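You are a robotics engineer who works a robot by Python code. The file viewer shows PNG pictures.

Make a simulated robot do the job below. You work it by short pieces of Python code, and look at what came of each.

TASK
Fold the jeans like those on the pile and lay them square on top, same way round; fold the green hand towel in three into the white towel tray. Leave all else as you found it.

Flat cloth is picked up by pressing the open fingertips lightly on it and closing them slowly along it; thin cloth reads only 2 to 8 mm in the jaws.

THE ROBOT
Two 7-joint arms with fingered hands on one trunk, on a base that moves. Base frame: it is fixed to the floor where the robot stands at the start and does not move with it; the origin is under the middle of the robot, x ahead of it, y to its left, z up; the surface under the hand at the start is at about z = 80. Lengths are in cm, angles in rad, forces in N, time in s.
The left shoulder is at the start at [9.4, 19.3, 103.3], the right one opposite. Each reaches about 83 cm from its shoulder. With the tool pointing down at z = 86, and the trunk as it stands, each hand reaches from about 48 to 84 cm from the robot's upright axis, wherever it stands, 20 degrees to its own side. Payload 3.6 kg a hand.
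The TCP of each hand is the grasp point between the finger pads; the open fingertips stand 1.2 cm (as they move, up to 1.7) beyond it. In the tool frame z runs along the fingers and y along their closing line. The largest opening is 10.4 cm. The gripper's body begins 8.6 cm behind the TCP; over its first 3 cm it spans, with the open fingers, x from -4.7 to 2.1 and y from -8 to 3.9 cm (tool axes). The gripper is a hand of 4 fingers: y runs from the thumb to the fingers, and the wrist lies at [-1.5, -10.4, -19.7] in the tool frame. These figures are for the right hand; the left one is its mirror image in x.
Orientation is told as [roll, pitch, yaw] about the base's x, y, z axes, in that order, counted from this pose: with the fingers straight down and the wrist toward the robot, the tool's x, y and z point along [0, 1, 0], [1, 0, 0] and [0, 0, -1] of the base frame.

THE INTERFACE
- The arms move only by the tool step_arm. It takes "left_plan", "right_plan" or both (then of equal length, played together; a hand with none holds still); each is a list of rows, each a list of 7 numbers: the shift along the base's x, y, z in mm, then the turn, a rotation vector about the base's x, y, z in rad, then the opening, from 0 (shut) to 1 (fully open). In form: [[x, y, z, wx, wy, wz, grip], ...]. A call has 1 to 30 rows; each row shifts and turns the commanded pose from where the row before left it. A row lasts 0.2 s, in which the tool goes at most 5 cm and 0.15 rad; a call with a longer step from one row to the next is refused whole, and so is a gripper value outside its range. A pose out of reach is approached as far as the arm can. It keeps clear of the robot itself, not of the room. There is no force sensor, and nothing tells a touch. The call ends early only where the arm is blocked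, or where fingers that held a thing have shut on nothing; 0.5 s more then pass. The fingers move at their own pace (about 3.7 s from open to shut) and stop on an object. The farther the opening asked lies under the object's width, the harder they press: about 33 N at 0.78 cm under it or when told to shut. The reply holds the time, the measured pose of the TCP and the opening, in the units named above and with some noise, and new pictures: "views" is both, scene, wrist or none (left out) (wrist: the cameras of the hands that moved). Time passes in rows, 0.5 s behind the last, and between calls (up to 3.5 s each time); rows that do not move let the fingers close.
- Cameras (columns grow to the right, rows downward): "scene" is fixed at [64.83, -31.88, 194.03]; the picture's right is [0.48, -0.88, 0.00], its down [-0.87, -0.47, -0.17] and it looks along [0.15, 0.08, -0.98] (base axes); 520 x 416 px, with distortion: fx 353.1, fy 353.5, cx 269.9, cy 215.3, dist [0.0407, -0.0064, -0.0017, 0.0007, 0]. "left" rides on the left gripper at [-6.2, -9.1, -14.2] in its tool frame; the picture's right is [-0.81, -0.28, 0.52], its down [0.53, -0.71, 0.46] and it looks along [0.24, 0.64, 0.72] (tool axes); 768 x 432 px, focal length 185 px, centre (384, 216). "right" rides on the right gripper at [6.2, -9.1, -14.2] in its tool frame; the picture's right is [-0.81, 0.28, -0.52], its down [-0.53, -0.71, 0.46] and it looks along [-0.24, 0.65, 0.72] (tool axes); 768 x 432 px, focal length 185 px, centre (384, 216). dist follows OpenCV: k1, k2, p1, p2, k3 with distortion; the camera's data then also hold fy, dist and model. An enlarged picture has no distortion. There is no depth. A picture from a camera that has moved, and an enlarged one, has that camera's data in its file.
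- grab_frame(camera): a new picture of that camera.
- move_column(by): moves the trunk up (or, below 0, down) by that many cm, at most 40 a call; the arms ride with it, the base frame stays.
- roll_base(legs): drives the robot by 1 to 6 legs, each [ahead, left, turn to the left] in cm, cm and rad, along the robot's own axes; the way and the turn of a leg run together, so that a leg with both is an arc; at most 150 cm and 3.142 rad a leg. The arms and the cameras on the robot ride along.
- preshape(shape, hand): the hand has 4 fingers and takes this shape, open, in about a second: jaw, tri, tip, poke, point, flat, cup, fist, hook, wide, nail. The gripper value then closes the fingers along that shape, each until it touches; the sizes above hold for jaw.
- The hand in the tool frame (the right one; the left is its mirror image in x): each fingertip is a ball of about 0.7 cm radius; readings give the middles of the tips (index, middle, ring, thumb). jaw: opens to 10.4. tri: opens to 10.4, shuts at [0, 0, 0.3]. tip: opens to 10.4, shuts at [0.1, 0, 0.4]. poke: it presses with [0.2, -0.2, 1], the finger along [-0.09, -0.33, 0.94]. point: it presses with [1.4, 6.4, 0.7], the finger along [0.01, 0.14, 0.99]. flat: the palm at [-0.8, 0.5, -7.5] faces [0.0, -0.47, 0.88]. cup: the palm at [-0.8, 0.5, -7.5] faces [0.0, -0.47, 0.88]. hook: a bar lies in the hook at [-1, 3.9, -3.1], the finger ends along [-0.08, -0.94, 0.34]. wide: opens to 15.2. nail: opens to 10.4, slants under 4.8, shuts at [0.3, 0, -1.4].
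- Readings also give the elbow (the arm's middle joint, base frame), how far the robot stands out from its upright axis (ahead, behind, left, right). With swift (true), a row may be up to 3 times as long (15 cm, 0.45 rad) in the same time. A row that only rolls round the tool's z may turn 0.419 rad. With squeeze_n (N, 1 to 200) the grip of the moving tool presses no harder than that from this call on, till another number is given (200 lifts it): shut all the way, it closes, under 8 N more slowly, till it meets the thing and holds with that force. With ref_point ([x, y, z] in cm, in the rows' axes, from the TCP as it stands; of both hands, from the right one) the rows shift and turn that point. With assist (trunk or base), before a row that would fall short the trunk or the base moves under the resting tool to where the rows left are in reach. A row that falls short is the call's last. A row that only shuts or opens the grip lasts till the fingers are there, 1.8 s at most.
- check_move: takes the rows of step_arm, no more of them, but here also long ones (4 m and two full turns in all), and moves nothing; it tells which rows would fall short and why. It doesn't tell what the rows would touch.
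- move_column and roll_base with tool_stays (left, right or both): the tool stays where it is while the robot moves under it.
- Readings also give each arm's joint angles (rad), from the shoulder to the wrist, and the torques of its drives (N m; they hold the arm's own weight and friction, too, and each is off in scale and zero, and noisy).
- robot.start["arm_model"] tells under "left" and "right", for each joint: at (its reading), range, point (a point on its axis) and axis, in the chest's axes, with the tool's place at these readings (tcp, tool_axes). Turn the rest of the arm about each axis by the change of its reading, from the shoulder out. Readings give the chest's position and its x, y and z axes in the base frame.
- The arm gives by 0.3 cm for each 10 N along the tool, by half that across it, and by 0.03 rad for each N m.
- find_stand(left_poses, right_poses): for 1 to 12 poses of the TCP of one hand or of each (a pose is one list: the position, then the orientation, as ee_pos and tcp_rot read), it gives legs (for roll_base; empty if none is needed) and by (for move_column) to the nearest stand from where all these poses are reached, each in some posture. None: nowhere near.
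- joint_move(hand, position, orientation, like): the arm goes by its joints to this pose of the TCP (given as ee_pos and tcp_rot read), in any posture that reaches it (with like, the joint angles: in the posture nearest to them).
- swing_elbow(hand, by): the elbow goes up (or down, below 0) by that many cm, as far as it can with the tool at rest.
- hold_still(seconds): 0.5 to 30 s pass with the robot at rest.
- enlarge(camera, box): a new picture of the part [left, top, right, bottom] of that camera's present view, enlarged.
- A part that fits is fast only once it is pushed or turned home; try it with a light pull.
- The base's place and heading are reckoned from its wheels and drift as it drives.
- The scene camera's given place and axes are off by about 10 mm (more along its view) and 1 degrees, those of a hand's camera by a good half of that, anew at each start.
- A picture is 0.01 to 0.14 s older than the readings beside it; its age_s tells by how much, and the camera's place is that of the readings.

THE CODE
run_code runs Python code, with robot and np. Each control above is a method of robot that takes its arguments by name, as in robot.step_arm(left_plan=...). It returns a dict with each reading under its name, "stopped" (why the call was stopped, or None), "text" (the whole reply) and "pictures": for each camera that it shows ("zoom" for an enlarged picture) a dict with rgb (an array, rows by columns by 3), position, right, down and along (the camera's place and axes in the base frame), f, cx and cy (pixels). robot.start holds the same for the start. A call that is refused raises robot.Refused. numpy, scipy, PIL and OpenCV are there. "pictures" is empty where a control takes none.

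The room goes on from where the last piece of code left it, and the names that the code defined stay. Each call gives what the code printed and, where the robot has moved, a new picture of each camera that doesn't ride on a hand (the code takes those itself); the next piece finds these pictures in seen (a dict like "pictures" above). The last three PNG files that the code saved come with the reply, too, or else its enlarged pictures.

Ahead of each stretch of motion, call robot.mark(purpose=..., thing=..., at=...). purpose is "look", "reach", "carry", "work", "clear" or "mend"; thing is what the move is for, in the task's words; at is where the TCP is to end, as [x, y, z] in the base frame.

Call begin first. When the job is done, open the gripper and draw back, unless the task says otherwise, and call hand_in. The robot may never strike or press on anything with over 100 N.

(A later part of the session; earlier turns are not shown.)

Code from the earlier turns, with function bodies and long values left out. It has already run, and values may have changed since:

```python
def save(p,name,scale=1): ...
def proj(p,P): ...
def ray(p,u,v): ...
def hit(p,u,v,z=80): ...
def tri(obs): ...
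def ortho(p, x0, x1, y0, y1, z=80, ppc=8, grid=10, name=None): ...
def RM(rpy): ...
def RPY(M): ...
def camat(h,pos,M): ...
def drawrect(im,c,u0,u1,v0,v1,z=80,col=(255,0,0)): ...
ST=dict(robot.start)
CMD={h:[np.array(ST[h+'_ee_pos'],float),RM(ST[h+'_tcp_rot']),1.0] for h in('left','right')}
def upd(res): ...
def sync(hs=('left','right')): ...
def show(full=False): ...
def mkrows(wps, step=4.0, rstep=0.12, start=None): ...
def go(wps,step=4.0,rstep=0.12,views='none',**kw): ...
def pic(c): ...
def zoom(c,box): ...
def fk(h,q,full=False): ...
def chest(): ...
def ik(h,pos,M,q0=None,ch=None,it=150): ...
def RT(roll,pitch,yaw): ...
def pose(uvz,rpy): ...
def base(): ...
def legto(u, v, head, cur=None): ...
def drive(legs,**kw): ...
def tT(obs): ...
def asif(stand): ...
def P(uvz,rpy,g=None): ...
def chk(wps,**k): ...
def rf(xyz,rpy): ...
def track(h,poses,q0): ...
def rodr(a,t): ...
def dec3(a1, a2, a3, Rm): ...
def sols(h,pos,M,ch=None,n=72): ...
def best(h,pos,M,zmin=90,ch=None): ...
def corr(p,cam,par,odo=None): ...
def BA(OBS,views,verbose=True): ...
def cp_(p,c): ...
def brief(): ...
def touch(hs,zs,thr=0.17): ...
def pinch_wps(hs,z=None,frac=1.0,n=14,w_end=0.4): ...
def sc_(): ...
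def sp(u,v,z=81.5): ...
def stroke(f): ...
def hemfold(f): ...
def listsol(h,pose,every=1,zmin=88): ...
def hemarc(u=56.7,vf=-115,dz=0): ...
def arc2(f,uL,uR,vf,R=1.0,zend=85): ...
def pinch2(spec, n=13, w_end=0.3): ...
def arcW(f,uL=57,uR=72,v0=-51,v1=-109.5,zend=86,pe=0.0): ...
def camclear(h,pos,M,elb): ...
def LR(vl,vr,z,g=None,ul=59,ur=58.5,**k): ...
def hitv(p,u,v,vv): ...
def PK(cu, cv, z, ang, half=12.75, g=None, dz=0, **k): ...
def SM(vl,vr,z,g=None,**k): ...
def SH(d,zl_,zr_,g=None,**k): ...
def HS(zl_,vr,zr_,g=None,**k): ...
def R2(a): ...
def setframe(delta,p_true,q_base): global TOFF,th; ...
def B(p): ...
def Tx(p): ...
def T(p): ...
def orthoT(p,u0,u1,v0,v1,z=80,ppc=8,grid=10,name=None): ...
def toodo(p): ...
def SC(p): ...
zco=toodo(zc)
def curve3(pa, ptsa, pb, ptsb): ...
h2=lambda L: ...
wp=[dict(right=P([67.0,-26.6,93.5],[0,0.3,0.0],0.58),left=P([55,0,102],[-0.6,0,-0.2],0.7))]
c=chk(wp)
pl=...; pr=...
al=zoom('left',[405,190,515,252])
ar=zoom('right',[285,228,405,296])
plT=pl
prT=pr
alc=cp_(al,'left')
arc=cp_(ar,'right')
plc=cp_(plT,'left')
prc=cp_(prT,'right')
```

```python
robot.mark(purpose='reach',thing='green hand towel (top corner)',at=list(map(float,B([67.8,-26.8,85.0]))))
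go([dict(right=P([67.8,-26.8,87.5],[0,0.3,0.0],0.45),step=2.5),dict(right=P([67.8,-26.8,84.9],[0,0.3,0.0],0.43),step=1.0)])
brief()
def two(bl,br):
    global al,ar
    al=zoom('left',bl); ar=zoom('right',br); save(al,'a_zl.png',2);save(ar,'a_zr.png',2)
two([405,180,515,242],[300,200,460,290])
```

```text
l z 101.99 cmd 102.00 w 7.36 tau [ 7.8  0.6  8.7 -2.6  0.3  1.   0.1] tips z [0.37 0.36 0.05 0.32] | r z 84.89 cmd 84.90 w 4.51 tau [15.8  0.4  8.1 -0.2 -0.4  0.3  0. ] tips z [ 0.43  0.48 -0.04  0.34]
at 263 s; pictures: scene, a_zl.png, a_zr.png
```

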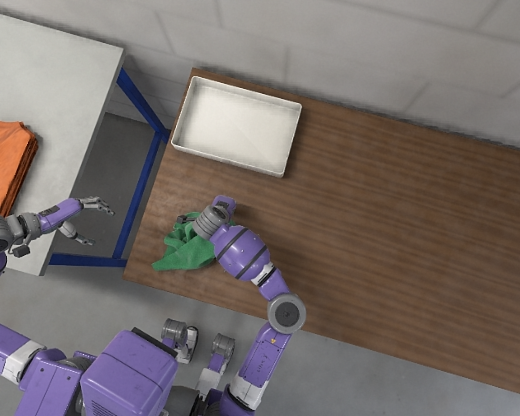

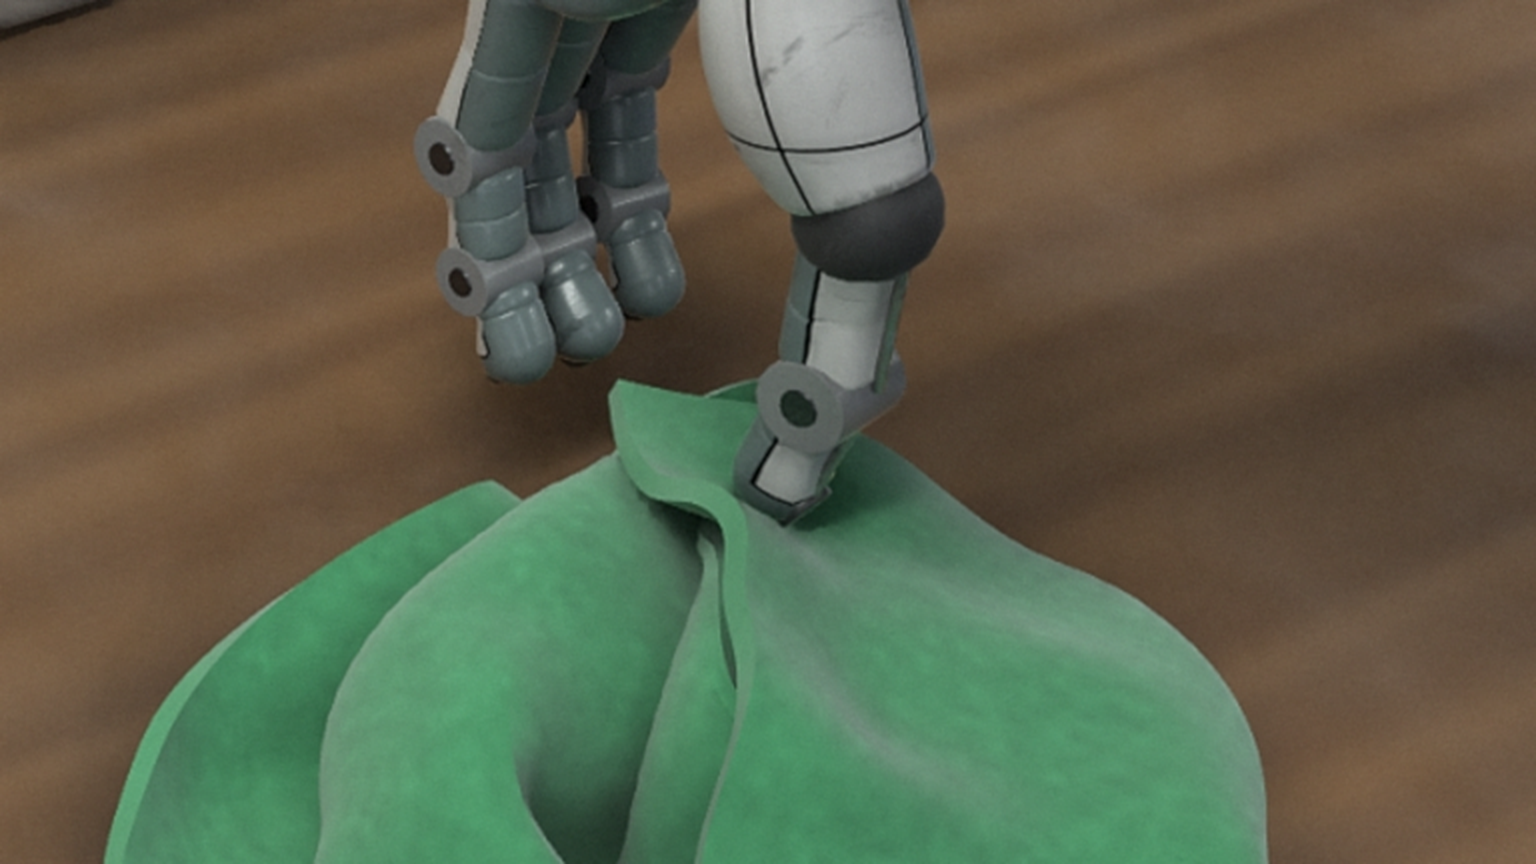

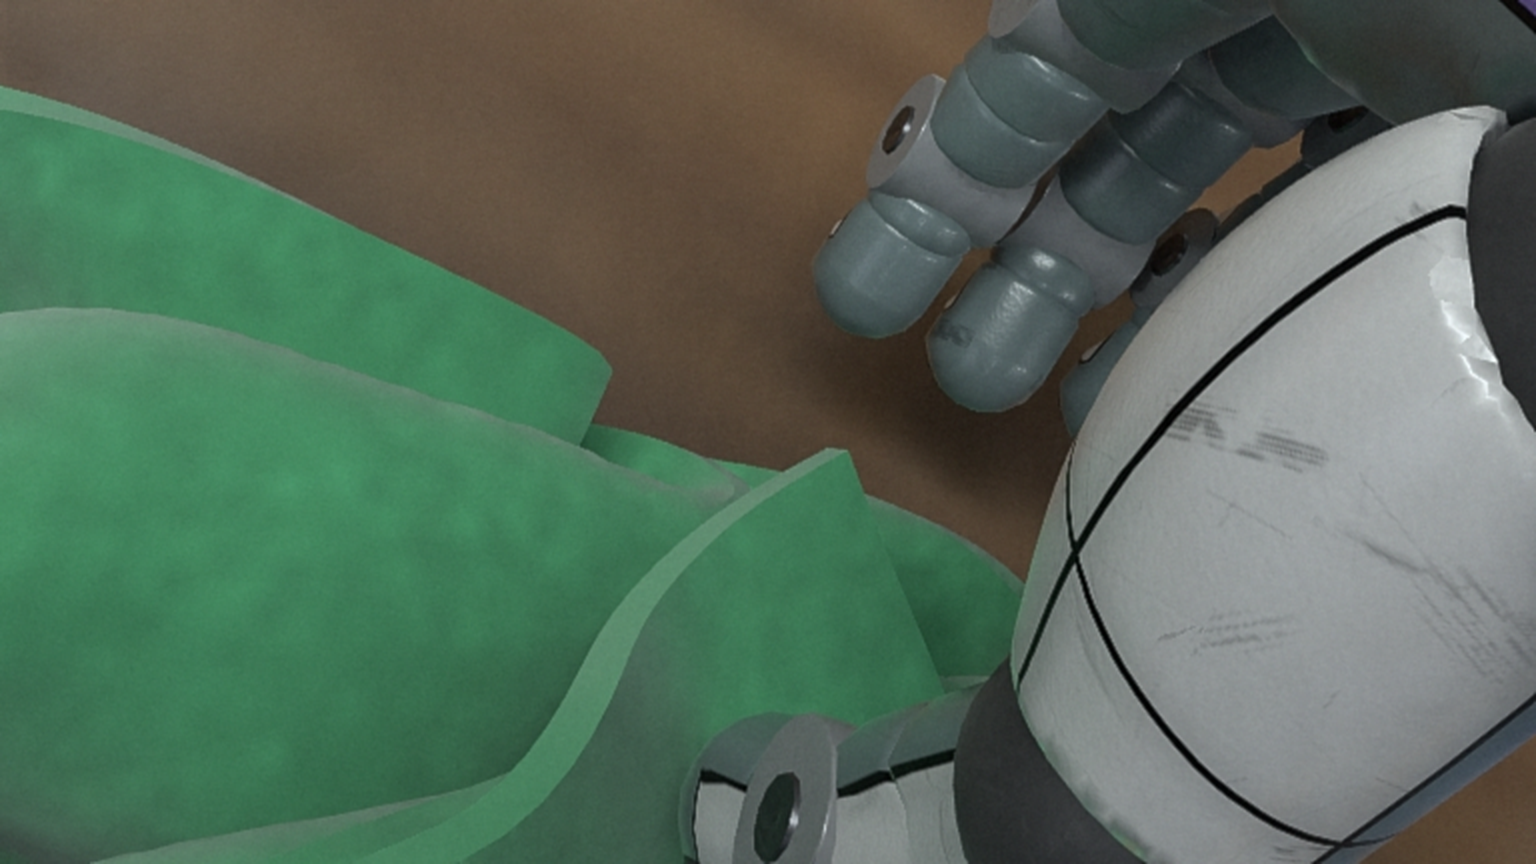

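```python
go([dict(right=P([67.95,-26.8,84.5],[0,0.3,0.0],0.40),n=1),dict(right=P([68.55,-26.8,84.35],[0,0.3,0.0],0.21),n=5)])
brief()
two([405,180,515,242],[300,200,460,290])
```

```text
l z 101.99 cmd 102.00 w 7.36 tau [ 7.8  0.4  8.4 -2.4  0.3  1.1  0.1] tips z [0.37 0.36 0.05 0.32] | r z 84.29 cmd 84.35 w 1.62 tau [15.6 -0.2  8.  -0.  -0.3  0.2  0. ] tips z [ 0.34 -0.01  0.03 -0.55]
at 265 s; pictures: scene, a_zl.png, a_zr.png
```

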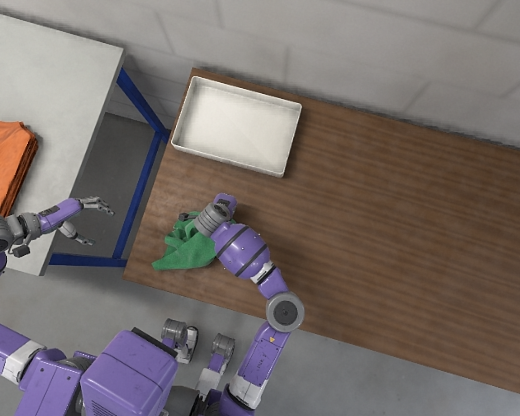

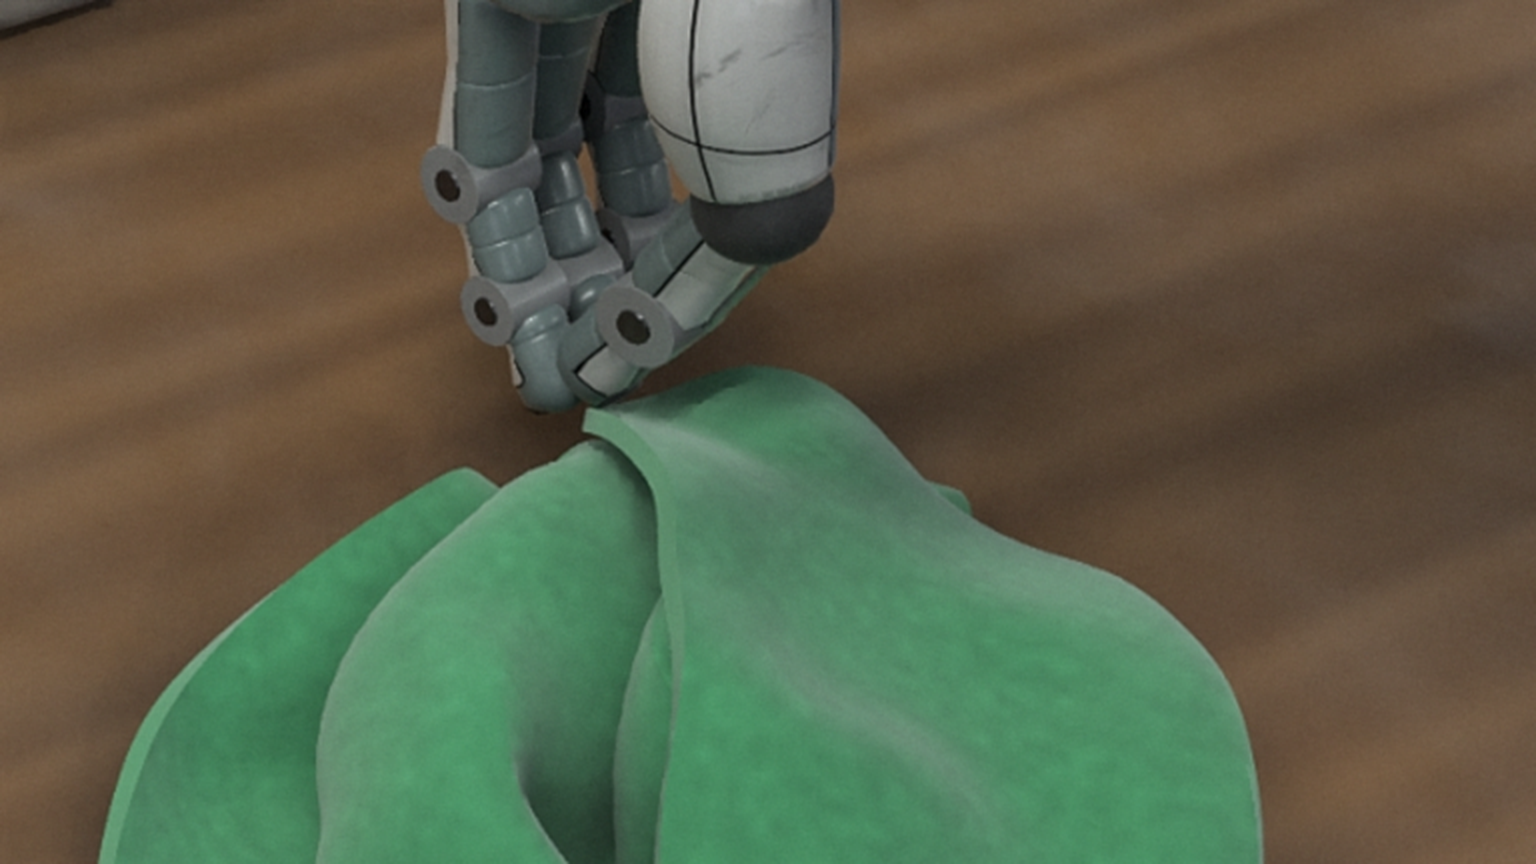

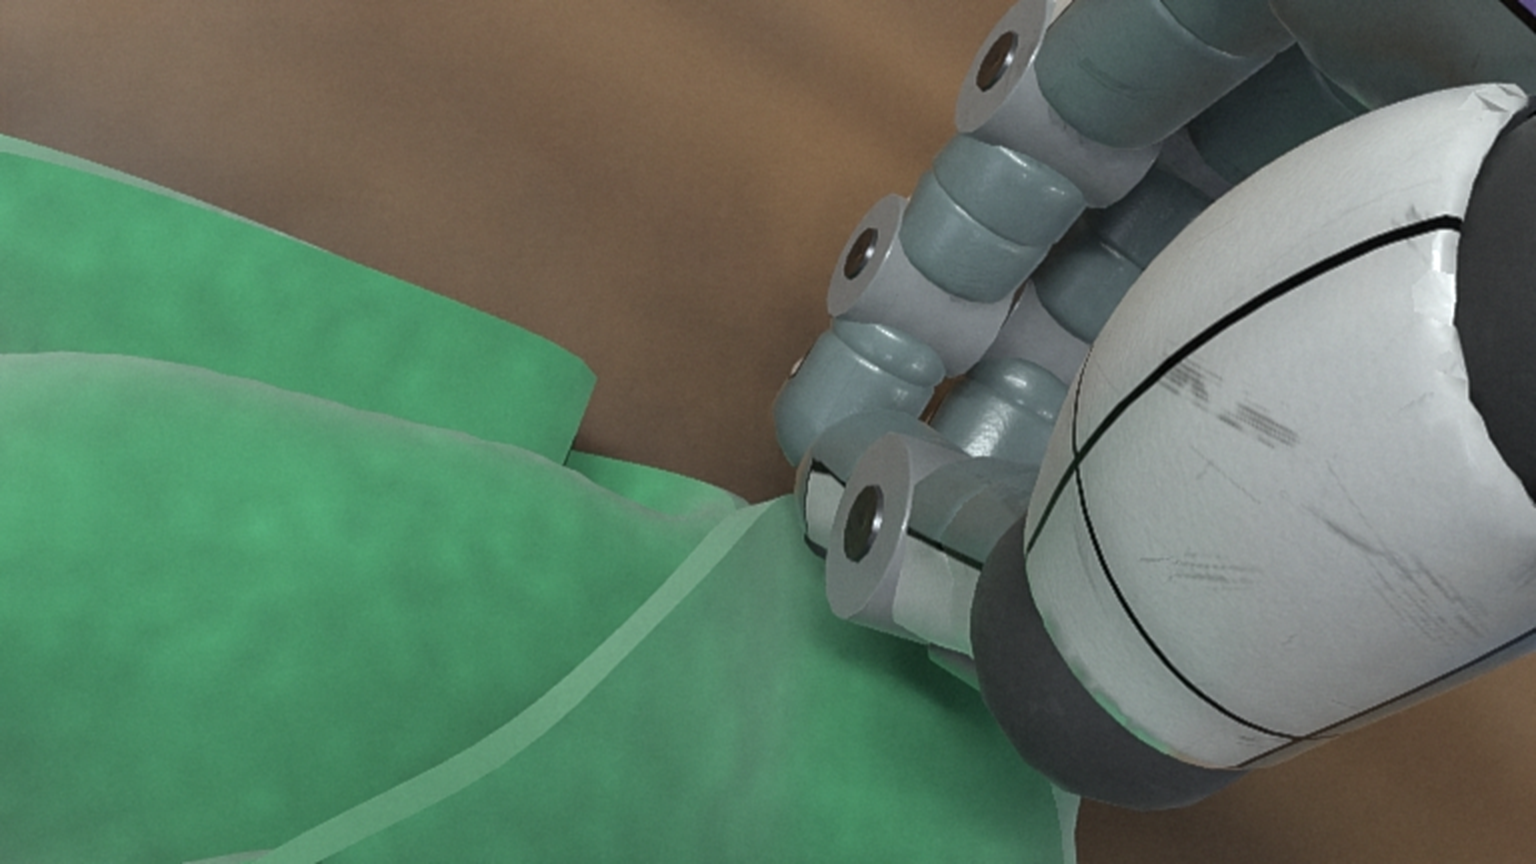

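```python
for k in ST:
    if 'right' in k and ('tip' in k or 'width' in k or 'grip' in k): print(k,ST[k])
print(ST['text'])
alc=cp_(al,'left');arc=cp_(ar,'right')
print('A?',tT([(alc,588/2,408/2),(arc,745/2,512/2)]))
print('short edge',*curve3(arc,h2([(745,512),(690,580),(620,655),(520,740),(400,810)]),alc,h2([(588,408),(625,425),(660,470),(678,540),(687,640),(683,720),(672,850)])),sep='\n')
al2=zoom('left',[432,200,482,228]);save(al2,'a_zl.png',2)
pl=pic('left');pr=pic('right');save(pr,'a_r.png',2)
```

```text
right_gripper_width 1.62
right_fingertips [[0.54, 1.42, 0.34], [-1.15, 0.97, -0.01], [-2.7, 1.37, 0.03], [0.19, 0.33, -0.55]]
time: 265.1
left_ee_pos: [49.99, 13.26, 101.99]
left_tcp_rot: [-0.595, 0.002, 0.045]
left_gripper_width: 7.36
left_shape: jaw
left_fingertips: [[-0.61, 4.29, 0.37], [1.09, 4.33, 0.36], [2.75, 4.4, 0.05], [0.01, -4.46, 0.32]]
left_joint angles: [2.096, 1.492, -0.977, 1.957, 2.018, -1.213, 0.534]
left_joint torques: [7.85, 0.42, 8.37, -2.39, 0.3, 1.07, 0.07]
left_elbow: [13.5, 29.2, 104.4]
right_ee_pos: [69.69, -9.29, 84.29]
right_tcp_rot: [0.005, 0.299, 0.251]
right_gripper_width: 1.62
right_shape: jaw
right_fingertips: [[0.54, 1.42, 0.34], [-1.15, 0.97, -0.01], [-2.7, 1.37, 0.03], [0.19, 0.33, -0.55]]
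right_joint angles: [2.244, 0.312, -1.539, 1.396, 1.299, -1.45, 1.082]
right_joint torques: [15.58, -0.17, 8.04, -0.04, -0.34, 0.2, 0.04]
right_elbow: [56.1, -39.0, 104.7]
right joints allow a turn about the tool's z of: [1.222, -1.571]
trunk travel left (down, up): [-26.1, 27.5]
robot x, y, heading: [11.29, -23.17, 0.233]
stands out: [67.0, 29.0, 57.0, 32.0]
chest position: [18.72, -21.14, 104.52]
chest axes: [[0.785, 0.1875, -0.5905], [-0.2323, 0.9726, 0.0], [0.5743, 0.1372, 0.807]]
A? (array([ 67.9, -25.6,  84.4]), [0.08, 0.08])
short edge
(array([ 67.8, -25.7,  84.4]), np.float64(0.4))
(array([ 66.9, -25.3,  85.1]), np.float64(0.3))
(array([ 66. , -24.9,  85.4]), np.float64(0.2))
(array([ 65. , -24.4,  85.6]), np.float64(0.2))
(array([ 64.1, -23.7,  85.9]), np.float64(0.3))
at 266 s; pictures: a_zl.png, a_r.png
```

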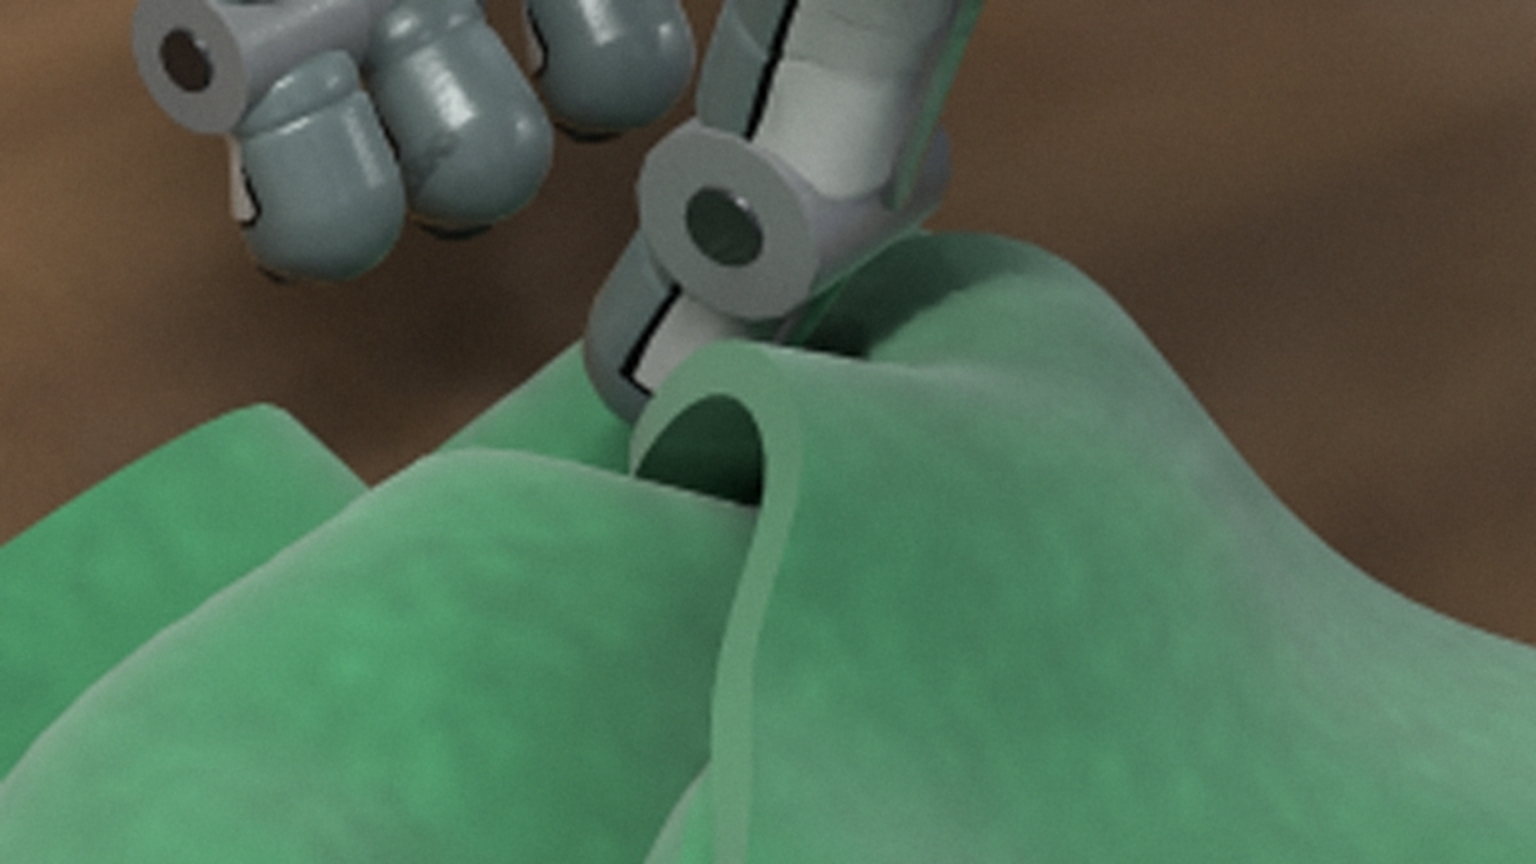

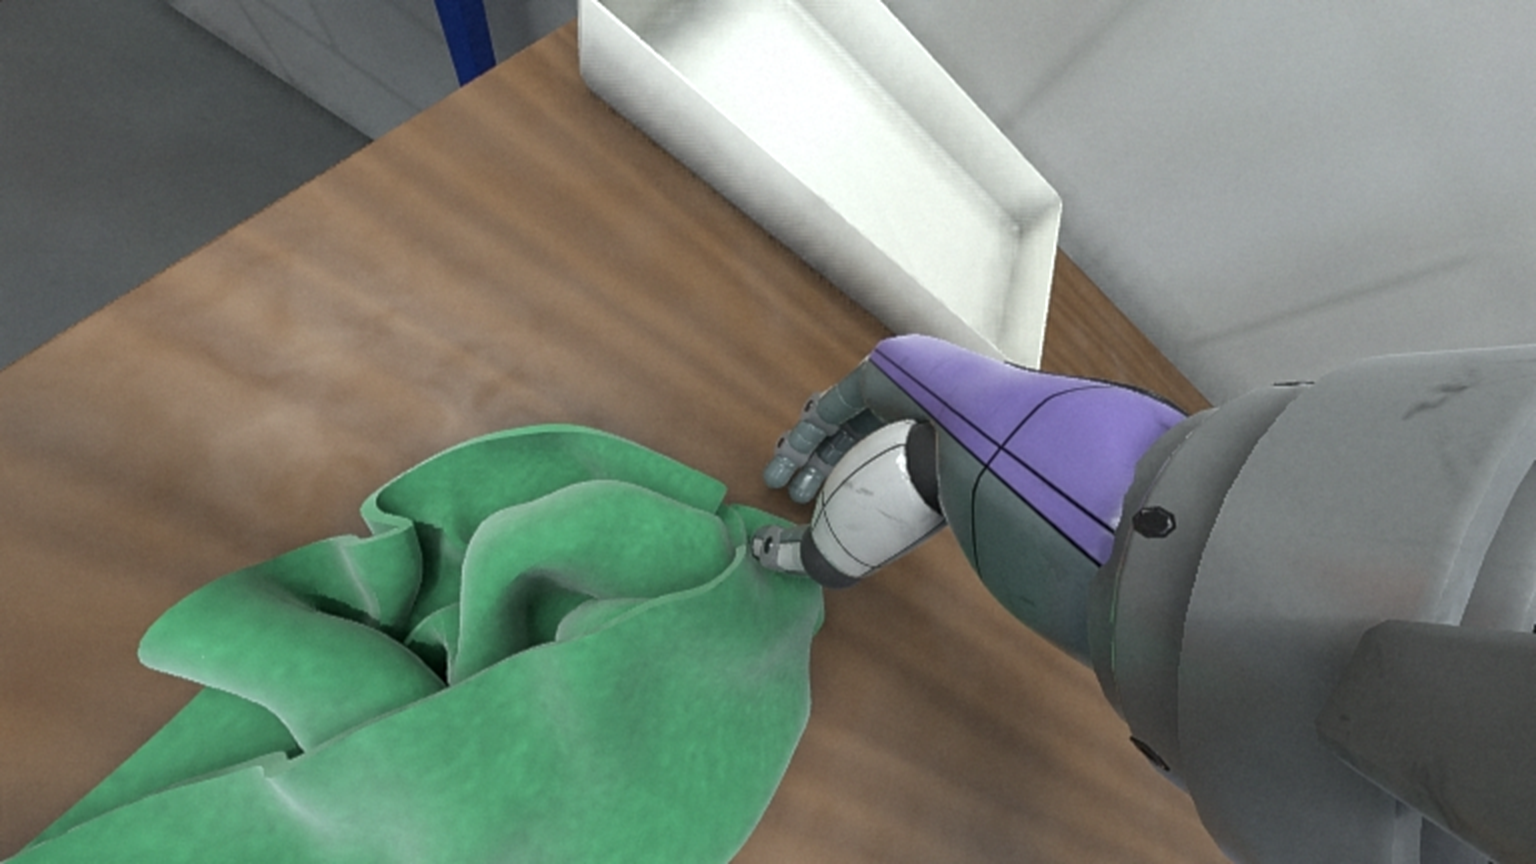

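```python
robot.mark(purpose='mend',thing='green hand towel (top corner)',at=list(map(float,B([68.6,-26.8,89]))))
go([dict(right=P([69.3,-26.8,86.8],[0,0.3,0.0],0.22),step=1.3),dict(right=P([68.3,-26.8,89.5],[0,0.3,0.0],0.5),n=4)])
robot.hold_still(seconds=0.5)
brief()
two([405,180,515,242],[300,210,460,300])
```

```text
l z 101.99 cmd 102.00 w 7.36 tau [ 7.3  1.   8.3 -2.7  0.3  1.   0. ] tips z [0.37 0.36 0.05 0.32] | r z 89.48 cmd 89.50 w 5.03 tau [15.9 -0.2  8.3 -1.  -0.2  0.2 -0. ] tips z [0.4  0.48 0.11 0.34]
at 268 s; pictures: scene, a_zl.png, a_zr.png
```

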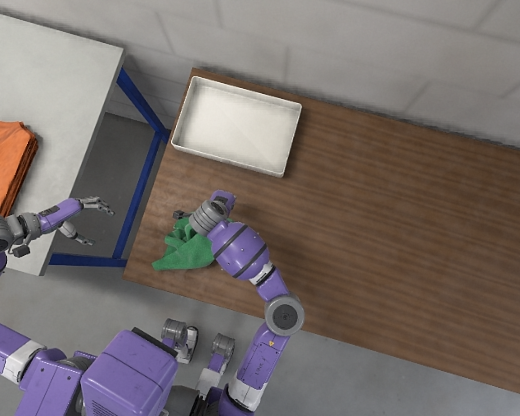

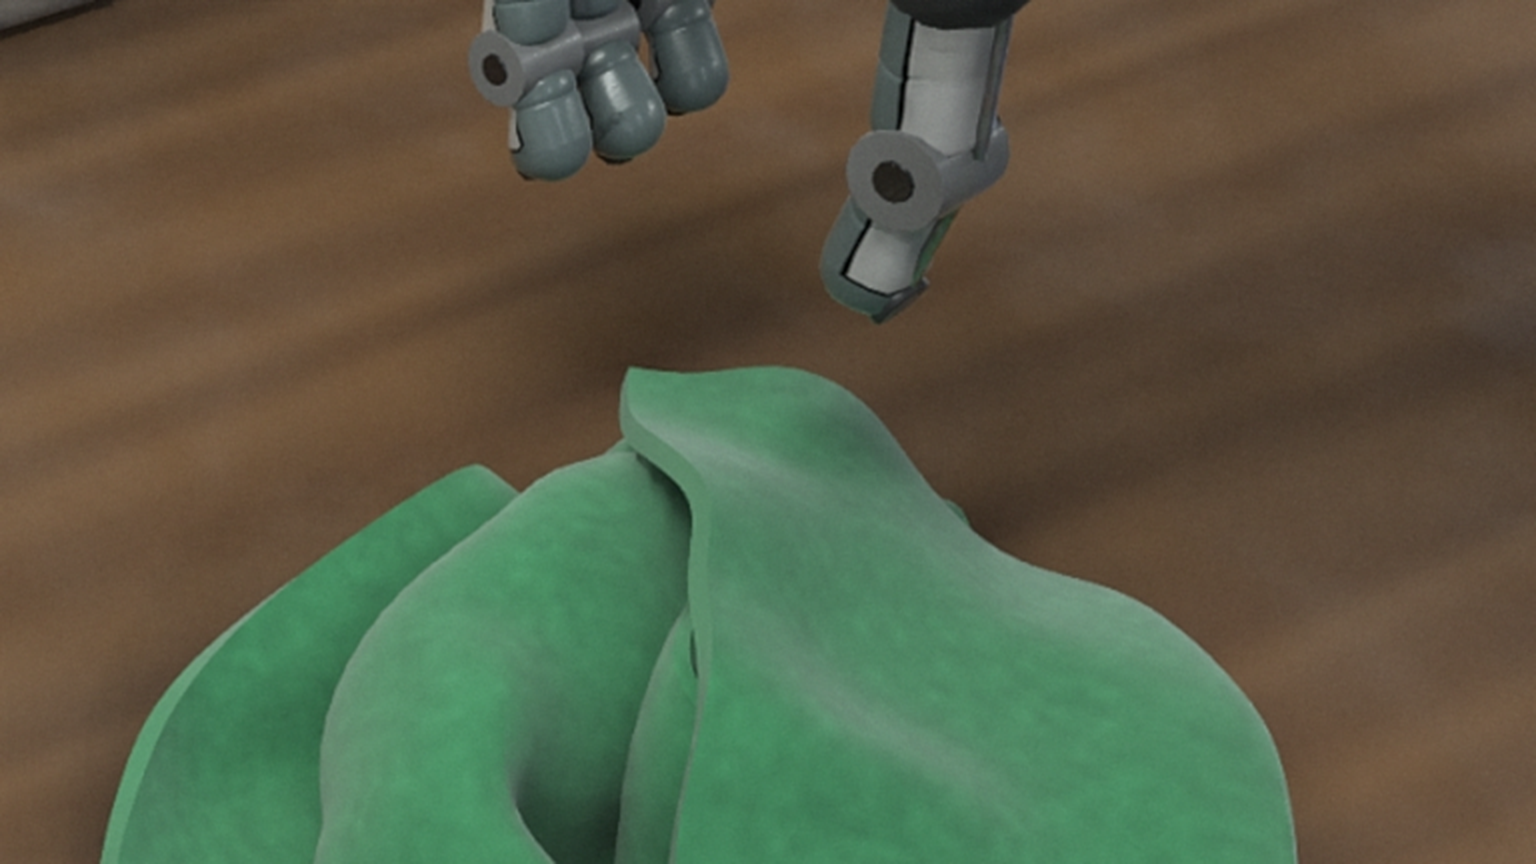

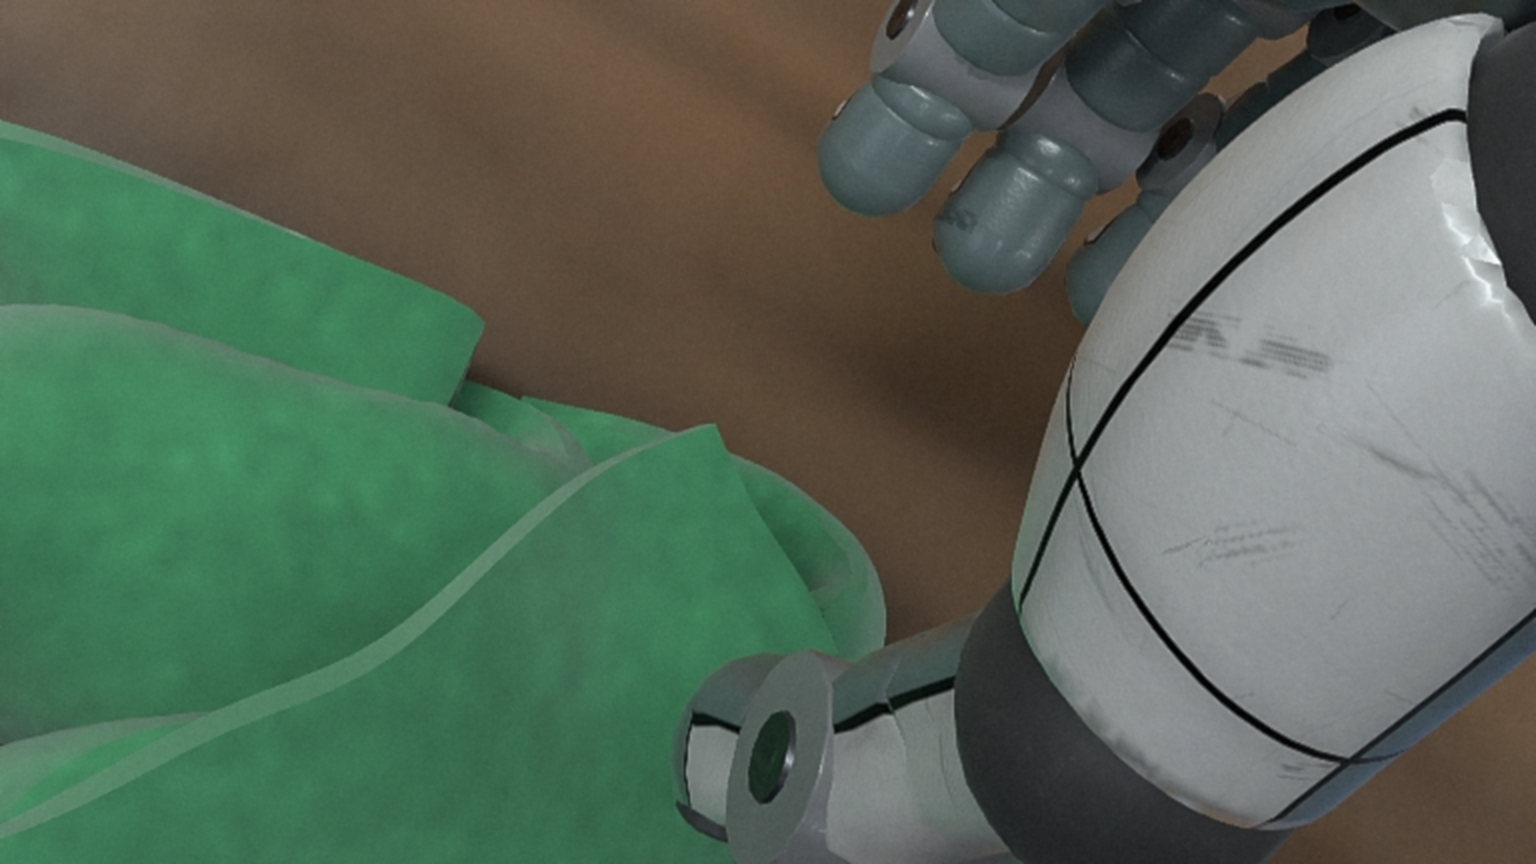

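```python
alc=cp_(al,'left');arc=cp_(ar,'right')
print('A',tT([(alc,630/2,366/2),(arc,716/2,423/2)]))
print('short edge',*curve3(arc,h2([(650,446),(585,487),(500,558),(420,630),(350,675)]),alc,h2([(630,366),(632,415),(660,442),(695,475),(708,520),(705,580),(712,650),(705,730)])),sep='\n')
print('long edge',*curve3(arc,h2([(730,460),(760,520),(800,580),(832,640)]),alc,h2([(630,366),(680,373),(740,368),(790,366),(840,385),(885,430),(935,495)])),sep='\n')
print('ridge',*curve3(alc,h2([(630,450),(570,466),(520,492)]),arc,h2([(590,470),(540,450),(490,430),(450,405),(300,362)])),sep='\n')
print('loop',[T(hit(arc,x/2,y/2,z)) for x,y,z in((735,457,83.5),(800,490,83.5),(860,550,83.5),(885,610,83.5))])
for pit in(0.4,0.5,0.6,0.7):
    print(pit,best('right',*P([67,-27,85.5],[0,pit,0])[:2]))
c=chk([dict(right=P([68,-27,86],[0,0.55,0],0.4)),dict(right=P([65.5,-27,85.5],[0,0.55,0],0.4))])
```

```text
A (array([ 68.5, -27.2,  84.3]), [0.01, 0.01])
short edge
(array([ 67.8, -26.5,  84.5]), np.float64(0.3))
(array([ 67. , -25.9,  84.7]), np.float64(0.4))
(array([ 65.8, -25.2,  85.5]), np.float64(0.3))
(array([ 64.7, -24.7,  85.9]), np.float64(0.1))
(array([ 64. , -24.2,  86. ]), np.float64(0.3))
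long edge
(array([ 68.2, -27.6,  84.3]), np.float64(0.3))
(array([ 67.7, -28.2,  84.4]), np.float64(0.2))
(array([ 67.3, -29. ,  84.6]), np.float64(0.3))
(array([ 66.8, -29.7,  84.6]), np.float64(0.3))
ridge
(array([ 67.2, -26.3,  83.6]), np.float64(7.1))
(array([ 67.2, -24.7,  84. ]), np.float64(0.4))
(array([ 67. , -23.3,  84.1]), np.float64(0.6))
loop [array([ 68.5, -27.9,  83.5]), array([ 68.5, -28.9,  83.5]), array([ 68.2, -30. ,  83.5]), array([ 67.7, -30.7,  83.5])]
0.4 +1: m0.58 q[ 2.36  0.3  -1.67  1.36 -1.63  1.43 -2.09] ez108 | -1: m0.58 q[ 2.36  0.3  -1.67  1.36  1.52 -1.43  1.05] ez108
0.5 +1: m0.57 q[ 2.39  0.24 -1.73  1.22 -1.48  1.44 -2.19] ez109 | -1: m0.57 q[ 2.39  0.24 -1.73  1.22  1.66 -1.44  0.95] ez109
0.6 +1: m0.53 q[ 2.4   0.18 -1.79  1.07 -1.34  1.48 -2.29] ez109 | -1: m0.53 q[ 2.4   0.18 -1.79  1.07  1.8  -1.48  0.85] ez109
0.7 +1: m0.49 q[ 2.43  0.09 -1.93  0.89 -1.15  1.5  -2.42] ez109 | -1: m0.49 q[ 2.43  0.09 -1.93  0.89  1.99 -1.5   0.72] ez109
every row is in reach
at 268 s; pictures: scene
```

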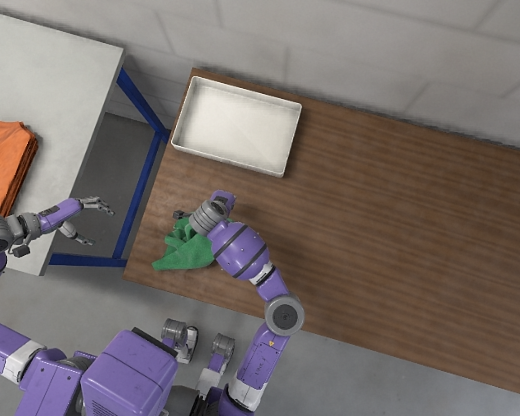

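```python
robot.mark(purpose='reach',thing='green hand towel (top corner)',at=list(map(float,B([64.6,-27.2,86.7]))))
R_=[0,0.55,0]
go([dict(right=P([68.1,-27.2,85.3],R_,0.42),step=1.5),dict(right=P([66.7,-27.2,85.35],R_,0.42),step=0.7),dict(right=P([65.7,-27.2,86.2],R_,0.42),step=0.7),dict(right=P([64.6,-27.2,86.7],R_,0.42),step=0.7)])
brief()
two([405,180,515,242],[300,210,460,300])
```

```text
l z 101.98 cmd 102.00 w 7.36 tau [ 7.9  0.2  8.4 -2.8  0.2  1.   0.1] tips z [0.37 0.36 0.05 0.32] | r z 86.74 cmd 86.70 w 4.32 tau [15.8 -0.4  8.  -0.6  0.   0.1 -0.1] tips z [0.45 0.37 0.03 0.33]
at 270 s; pictures: scene, a_zl.png, a_zr.png
```

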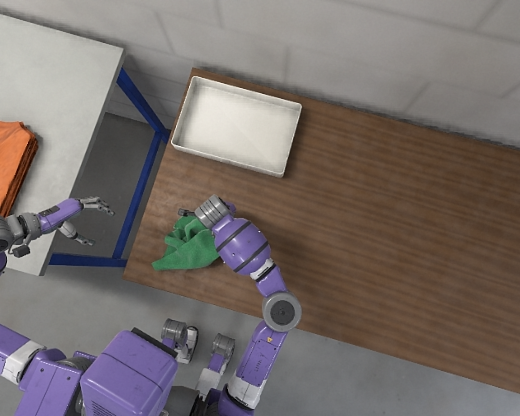

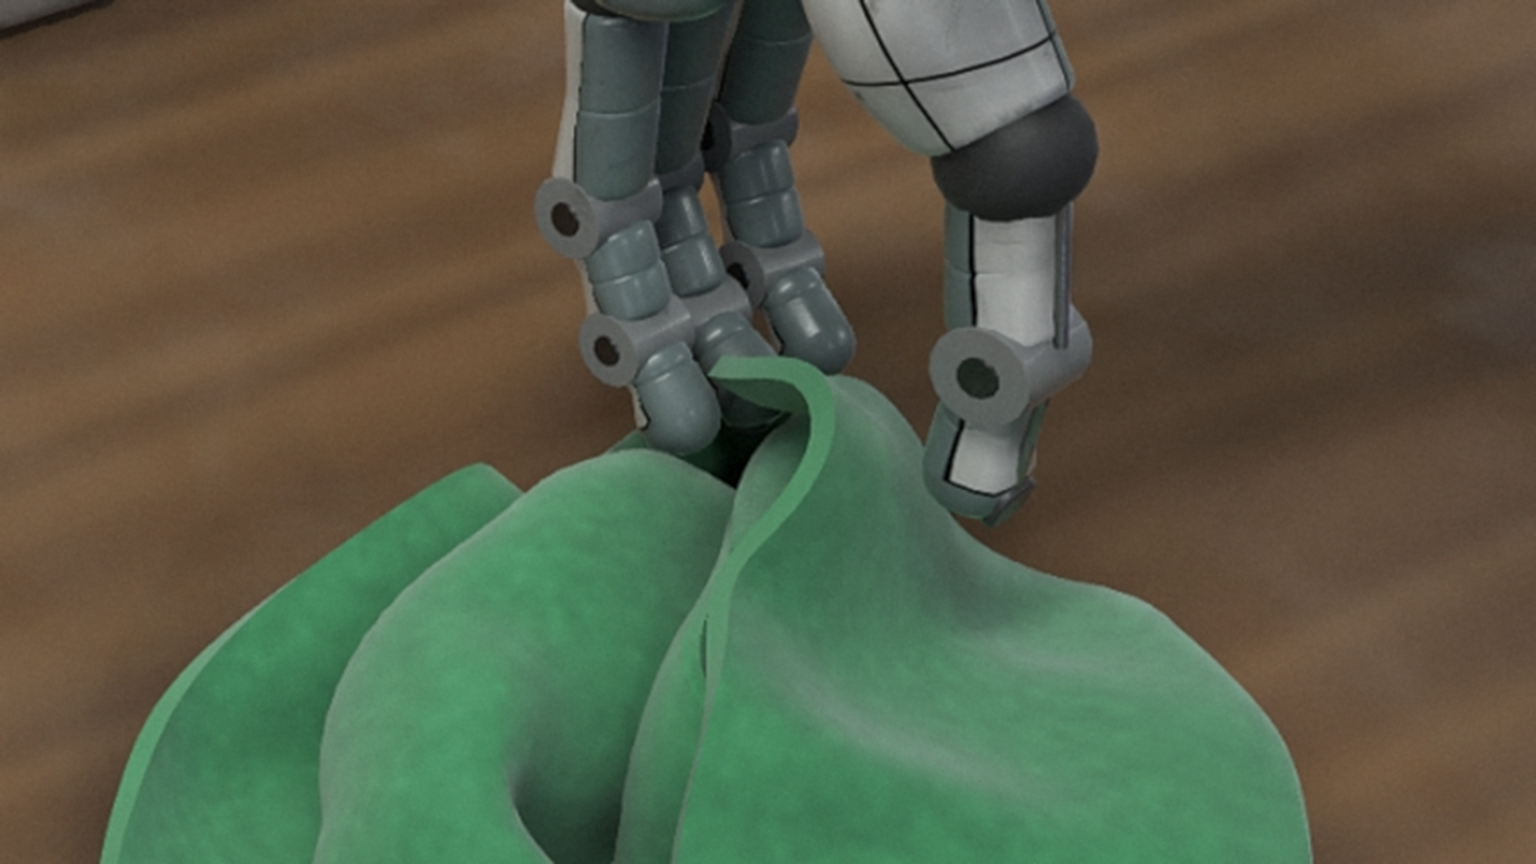

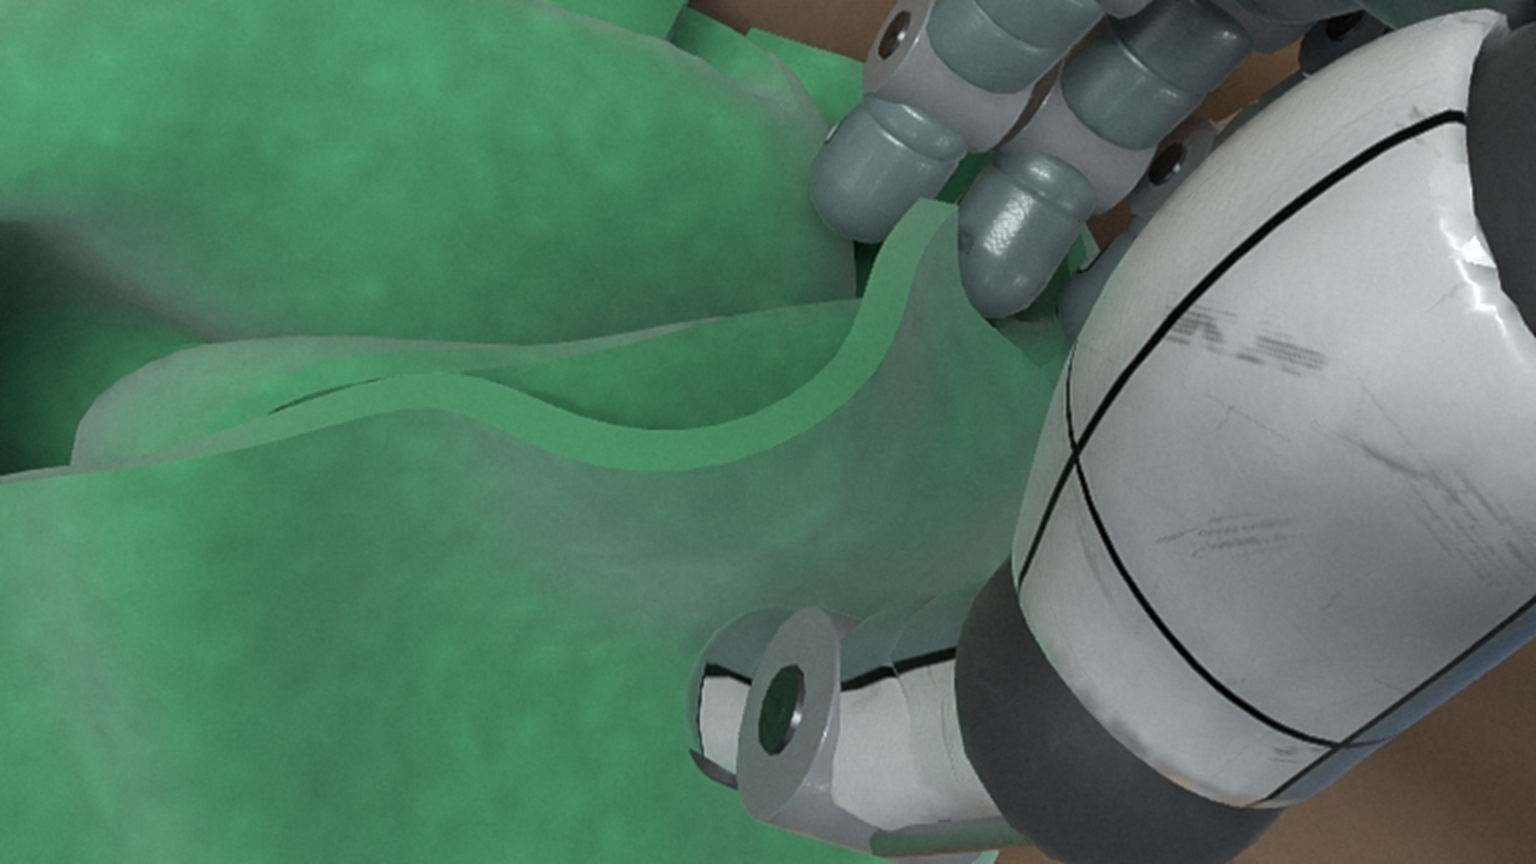

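```python
alc=cp_(al,'left');arc=cp_(ar,'right')
print('A',tT([(alc,718/2,358/2),(arc,958/2,204/2)]))
print('short edge',*curve3(arc,h2([(925,260),(890,340),(830,410),(750,455),(660,470),(560,450),(440,408)]),alc,h2([(718,358),(790,357),(820,372),(836,405),(830,450),(805,505),(760,555),(732,600),(718,680)])),sep='\n')
print('2nd ridge',*curve3(arc,h2([(858,300),(700,320),(550,345),(350,337)]),alc,h2([(795,418),(760,445),(738,490),(725,550),(690,615),(650,680),(625,780)])),sep='\n')
def tips(h):
    p=np.array(ST[h+'_ee_pos']);M=RM(ST[h+'_tcp_rot']);return [T(p+M@np.array(t)) for t in ST[h+'_fingertips']]
print(tips('right'))
```

```text
A (array([ 67. , -27.5,  85.7]), [0.07, 0.07])
short edge
(array([ 66.2, -27.2,  86.6]), np.float64(0.5))
(array([ 65.3, -26.9,  87.4]), np.float64(0.2))
(array([ 64.4, -27.6,  85.2]), np.float64(0.1))
(array([ 63.7, -26. ,  88.2]), np.float64(3.6))
(array([ 63.3, -25.1,  89. ]), np.float64(1.4))
(array([ 63.1, -24. ,  90.3]), np.float64(0.1))
(array([ 62.6, -23.8,  86.3]), np.float64(0.2))
2nd ridge
(array([ 65.6, -27.5,  84.5]), np.float64(0.2))
(array([ 64.5, -25.6,  85.9]), np.float64(0.4))
(array([ 63.6, -24.1,  87.3]), np.float64(0.0))
(array([ 62.7, -22.8,  85.4]), np.float64(0.4))
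[array([ 66.9, -26.8,  84.9]), array([ 67. , -28.3,  84.9]), array([ 67.3, -30. ,  85.1]), array([ 62.1, -27.3,  88. ])]
at 270 s; pictures: none, as the robot has not moved
```

```python
go([dict(right=P([64.2,-27.3,87.3],[0,0.42,0],0.36),n=3),dict(right=P([64.9,-27.3,86.85],[0,0.32,0],0.0),n=8),dict(right=P([64.9,-27.3,86.85],[0,0.32,0],0.0),n=3)])
brief();print(tips('right'))
two([405,180,515,242],[300,210,460,300])
```

```text
l z 101.99 cmd 102.00 w 7.36 tau [ 7.7  0.5  8.7 -2.6  0.2  1.1  0. ] tips z [0.37 0.36 0.05 0.32] | r z 86.86 cmd 86.85 w 0.49 tau [15.5  0.2  8.7 -0.5 -0.3  0.2  0. ] tips z [ 0.42  0.22  0.01 -0.25]
[array([ 66. , -26.8,  86.1]), array([ 65.5, -28.6,  86.4]), array([ 65.5, -30. ,  86.6]), array([ 65.2, -27.2,  87. ])]
at 274 s; pictures: scene, a_zl.png, a_zr.png
```

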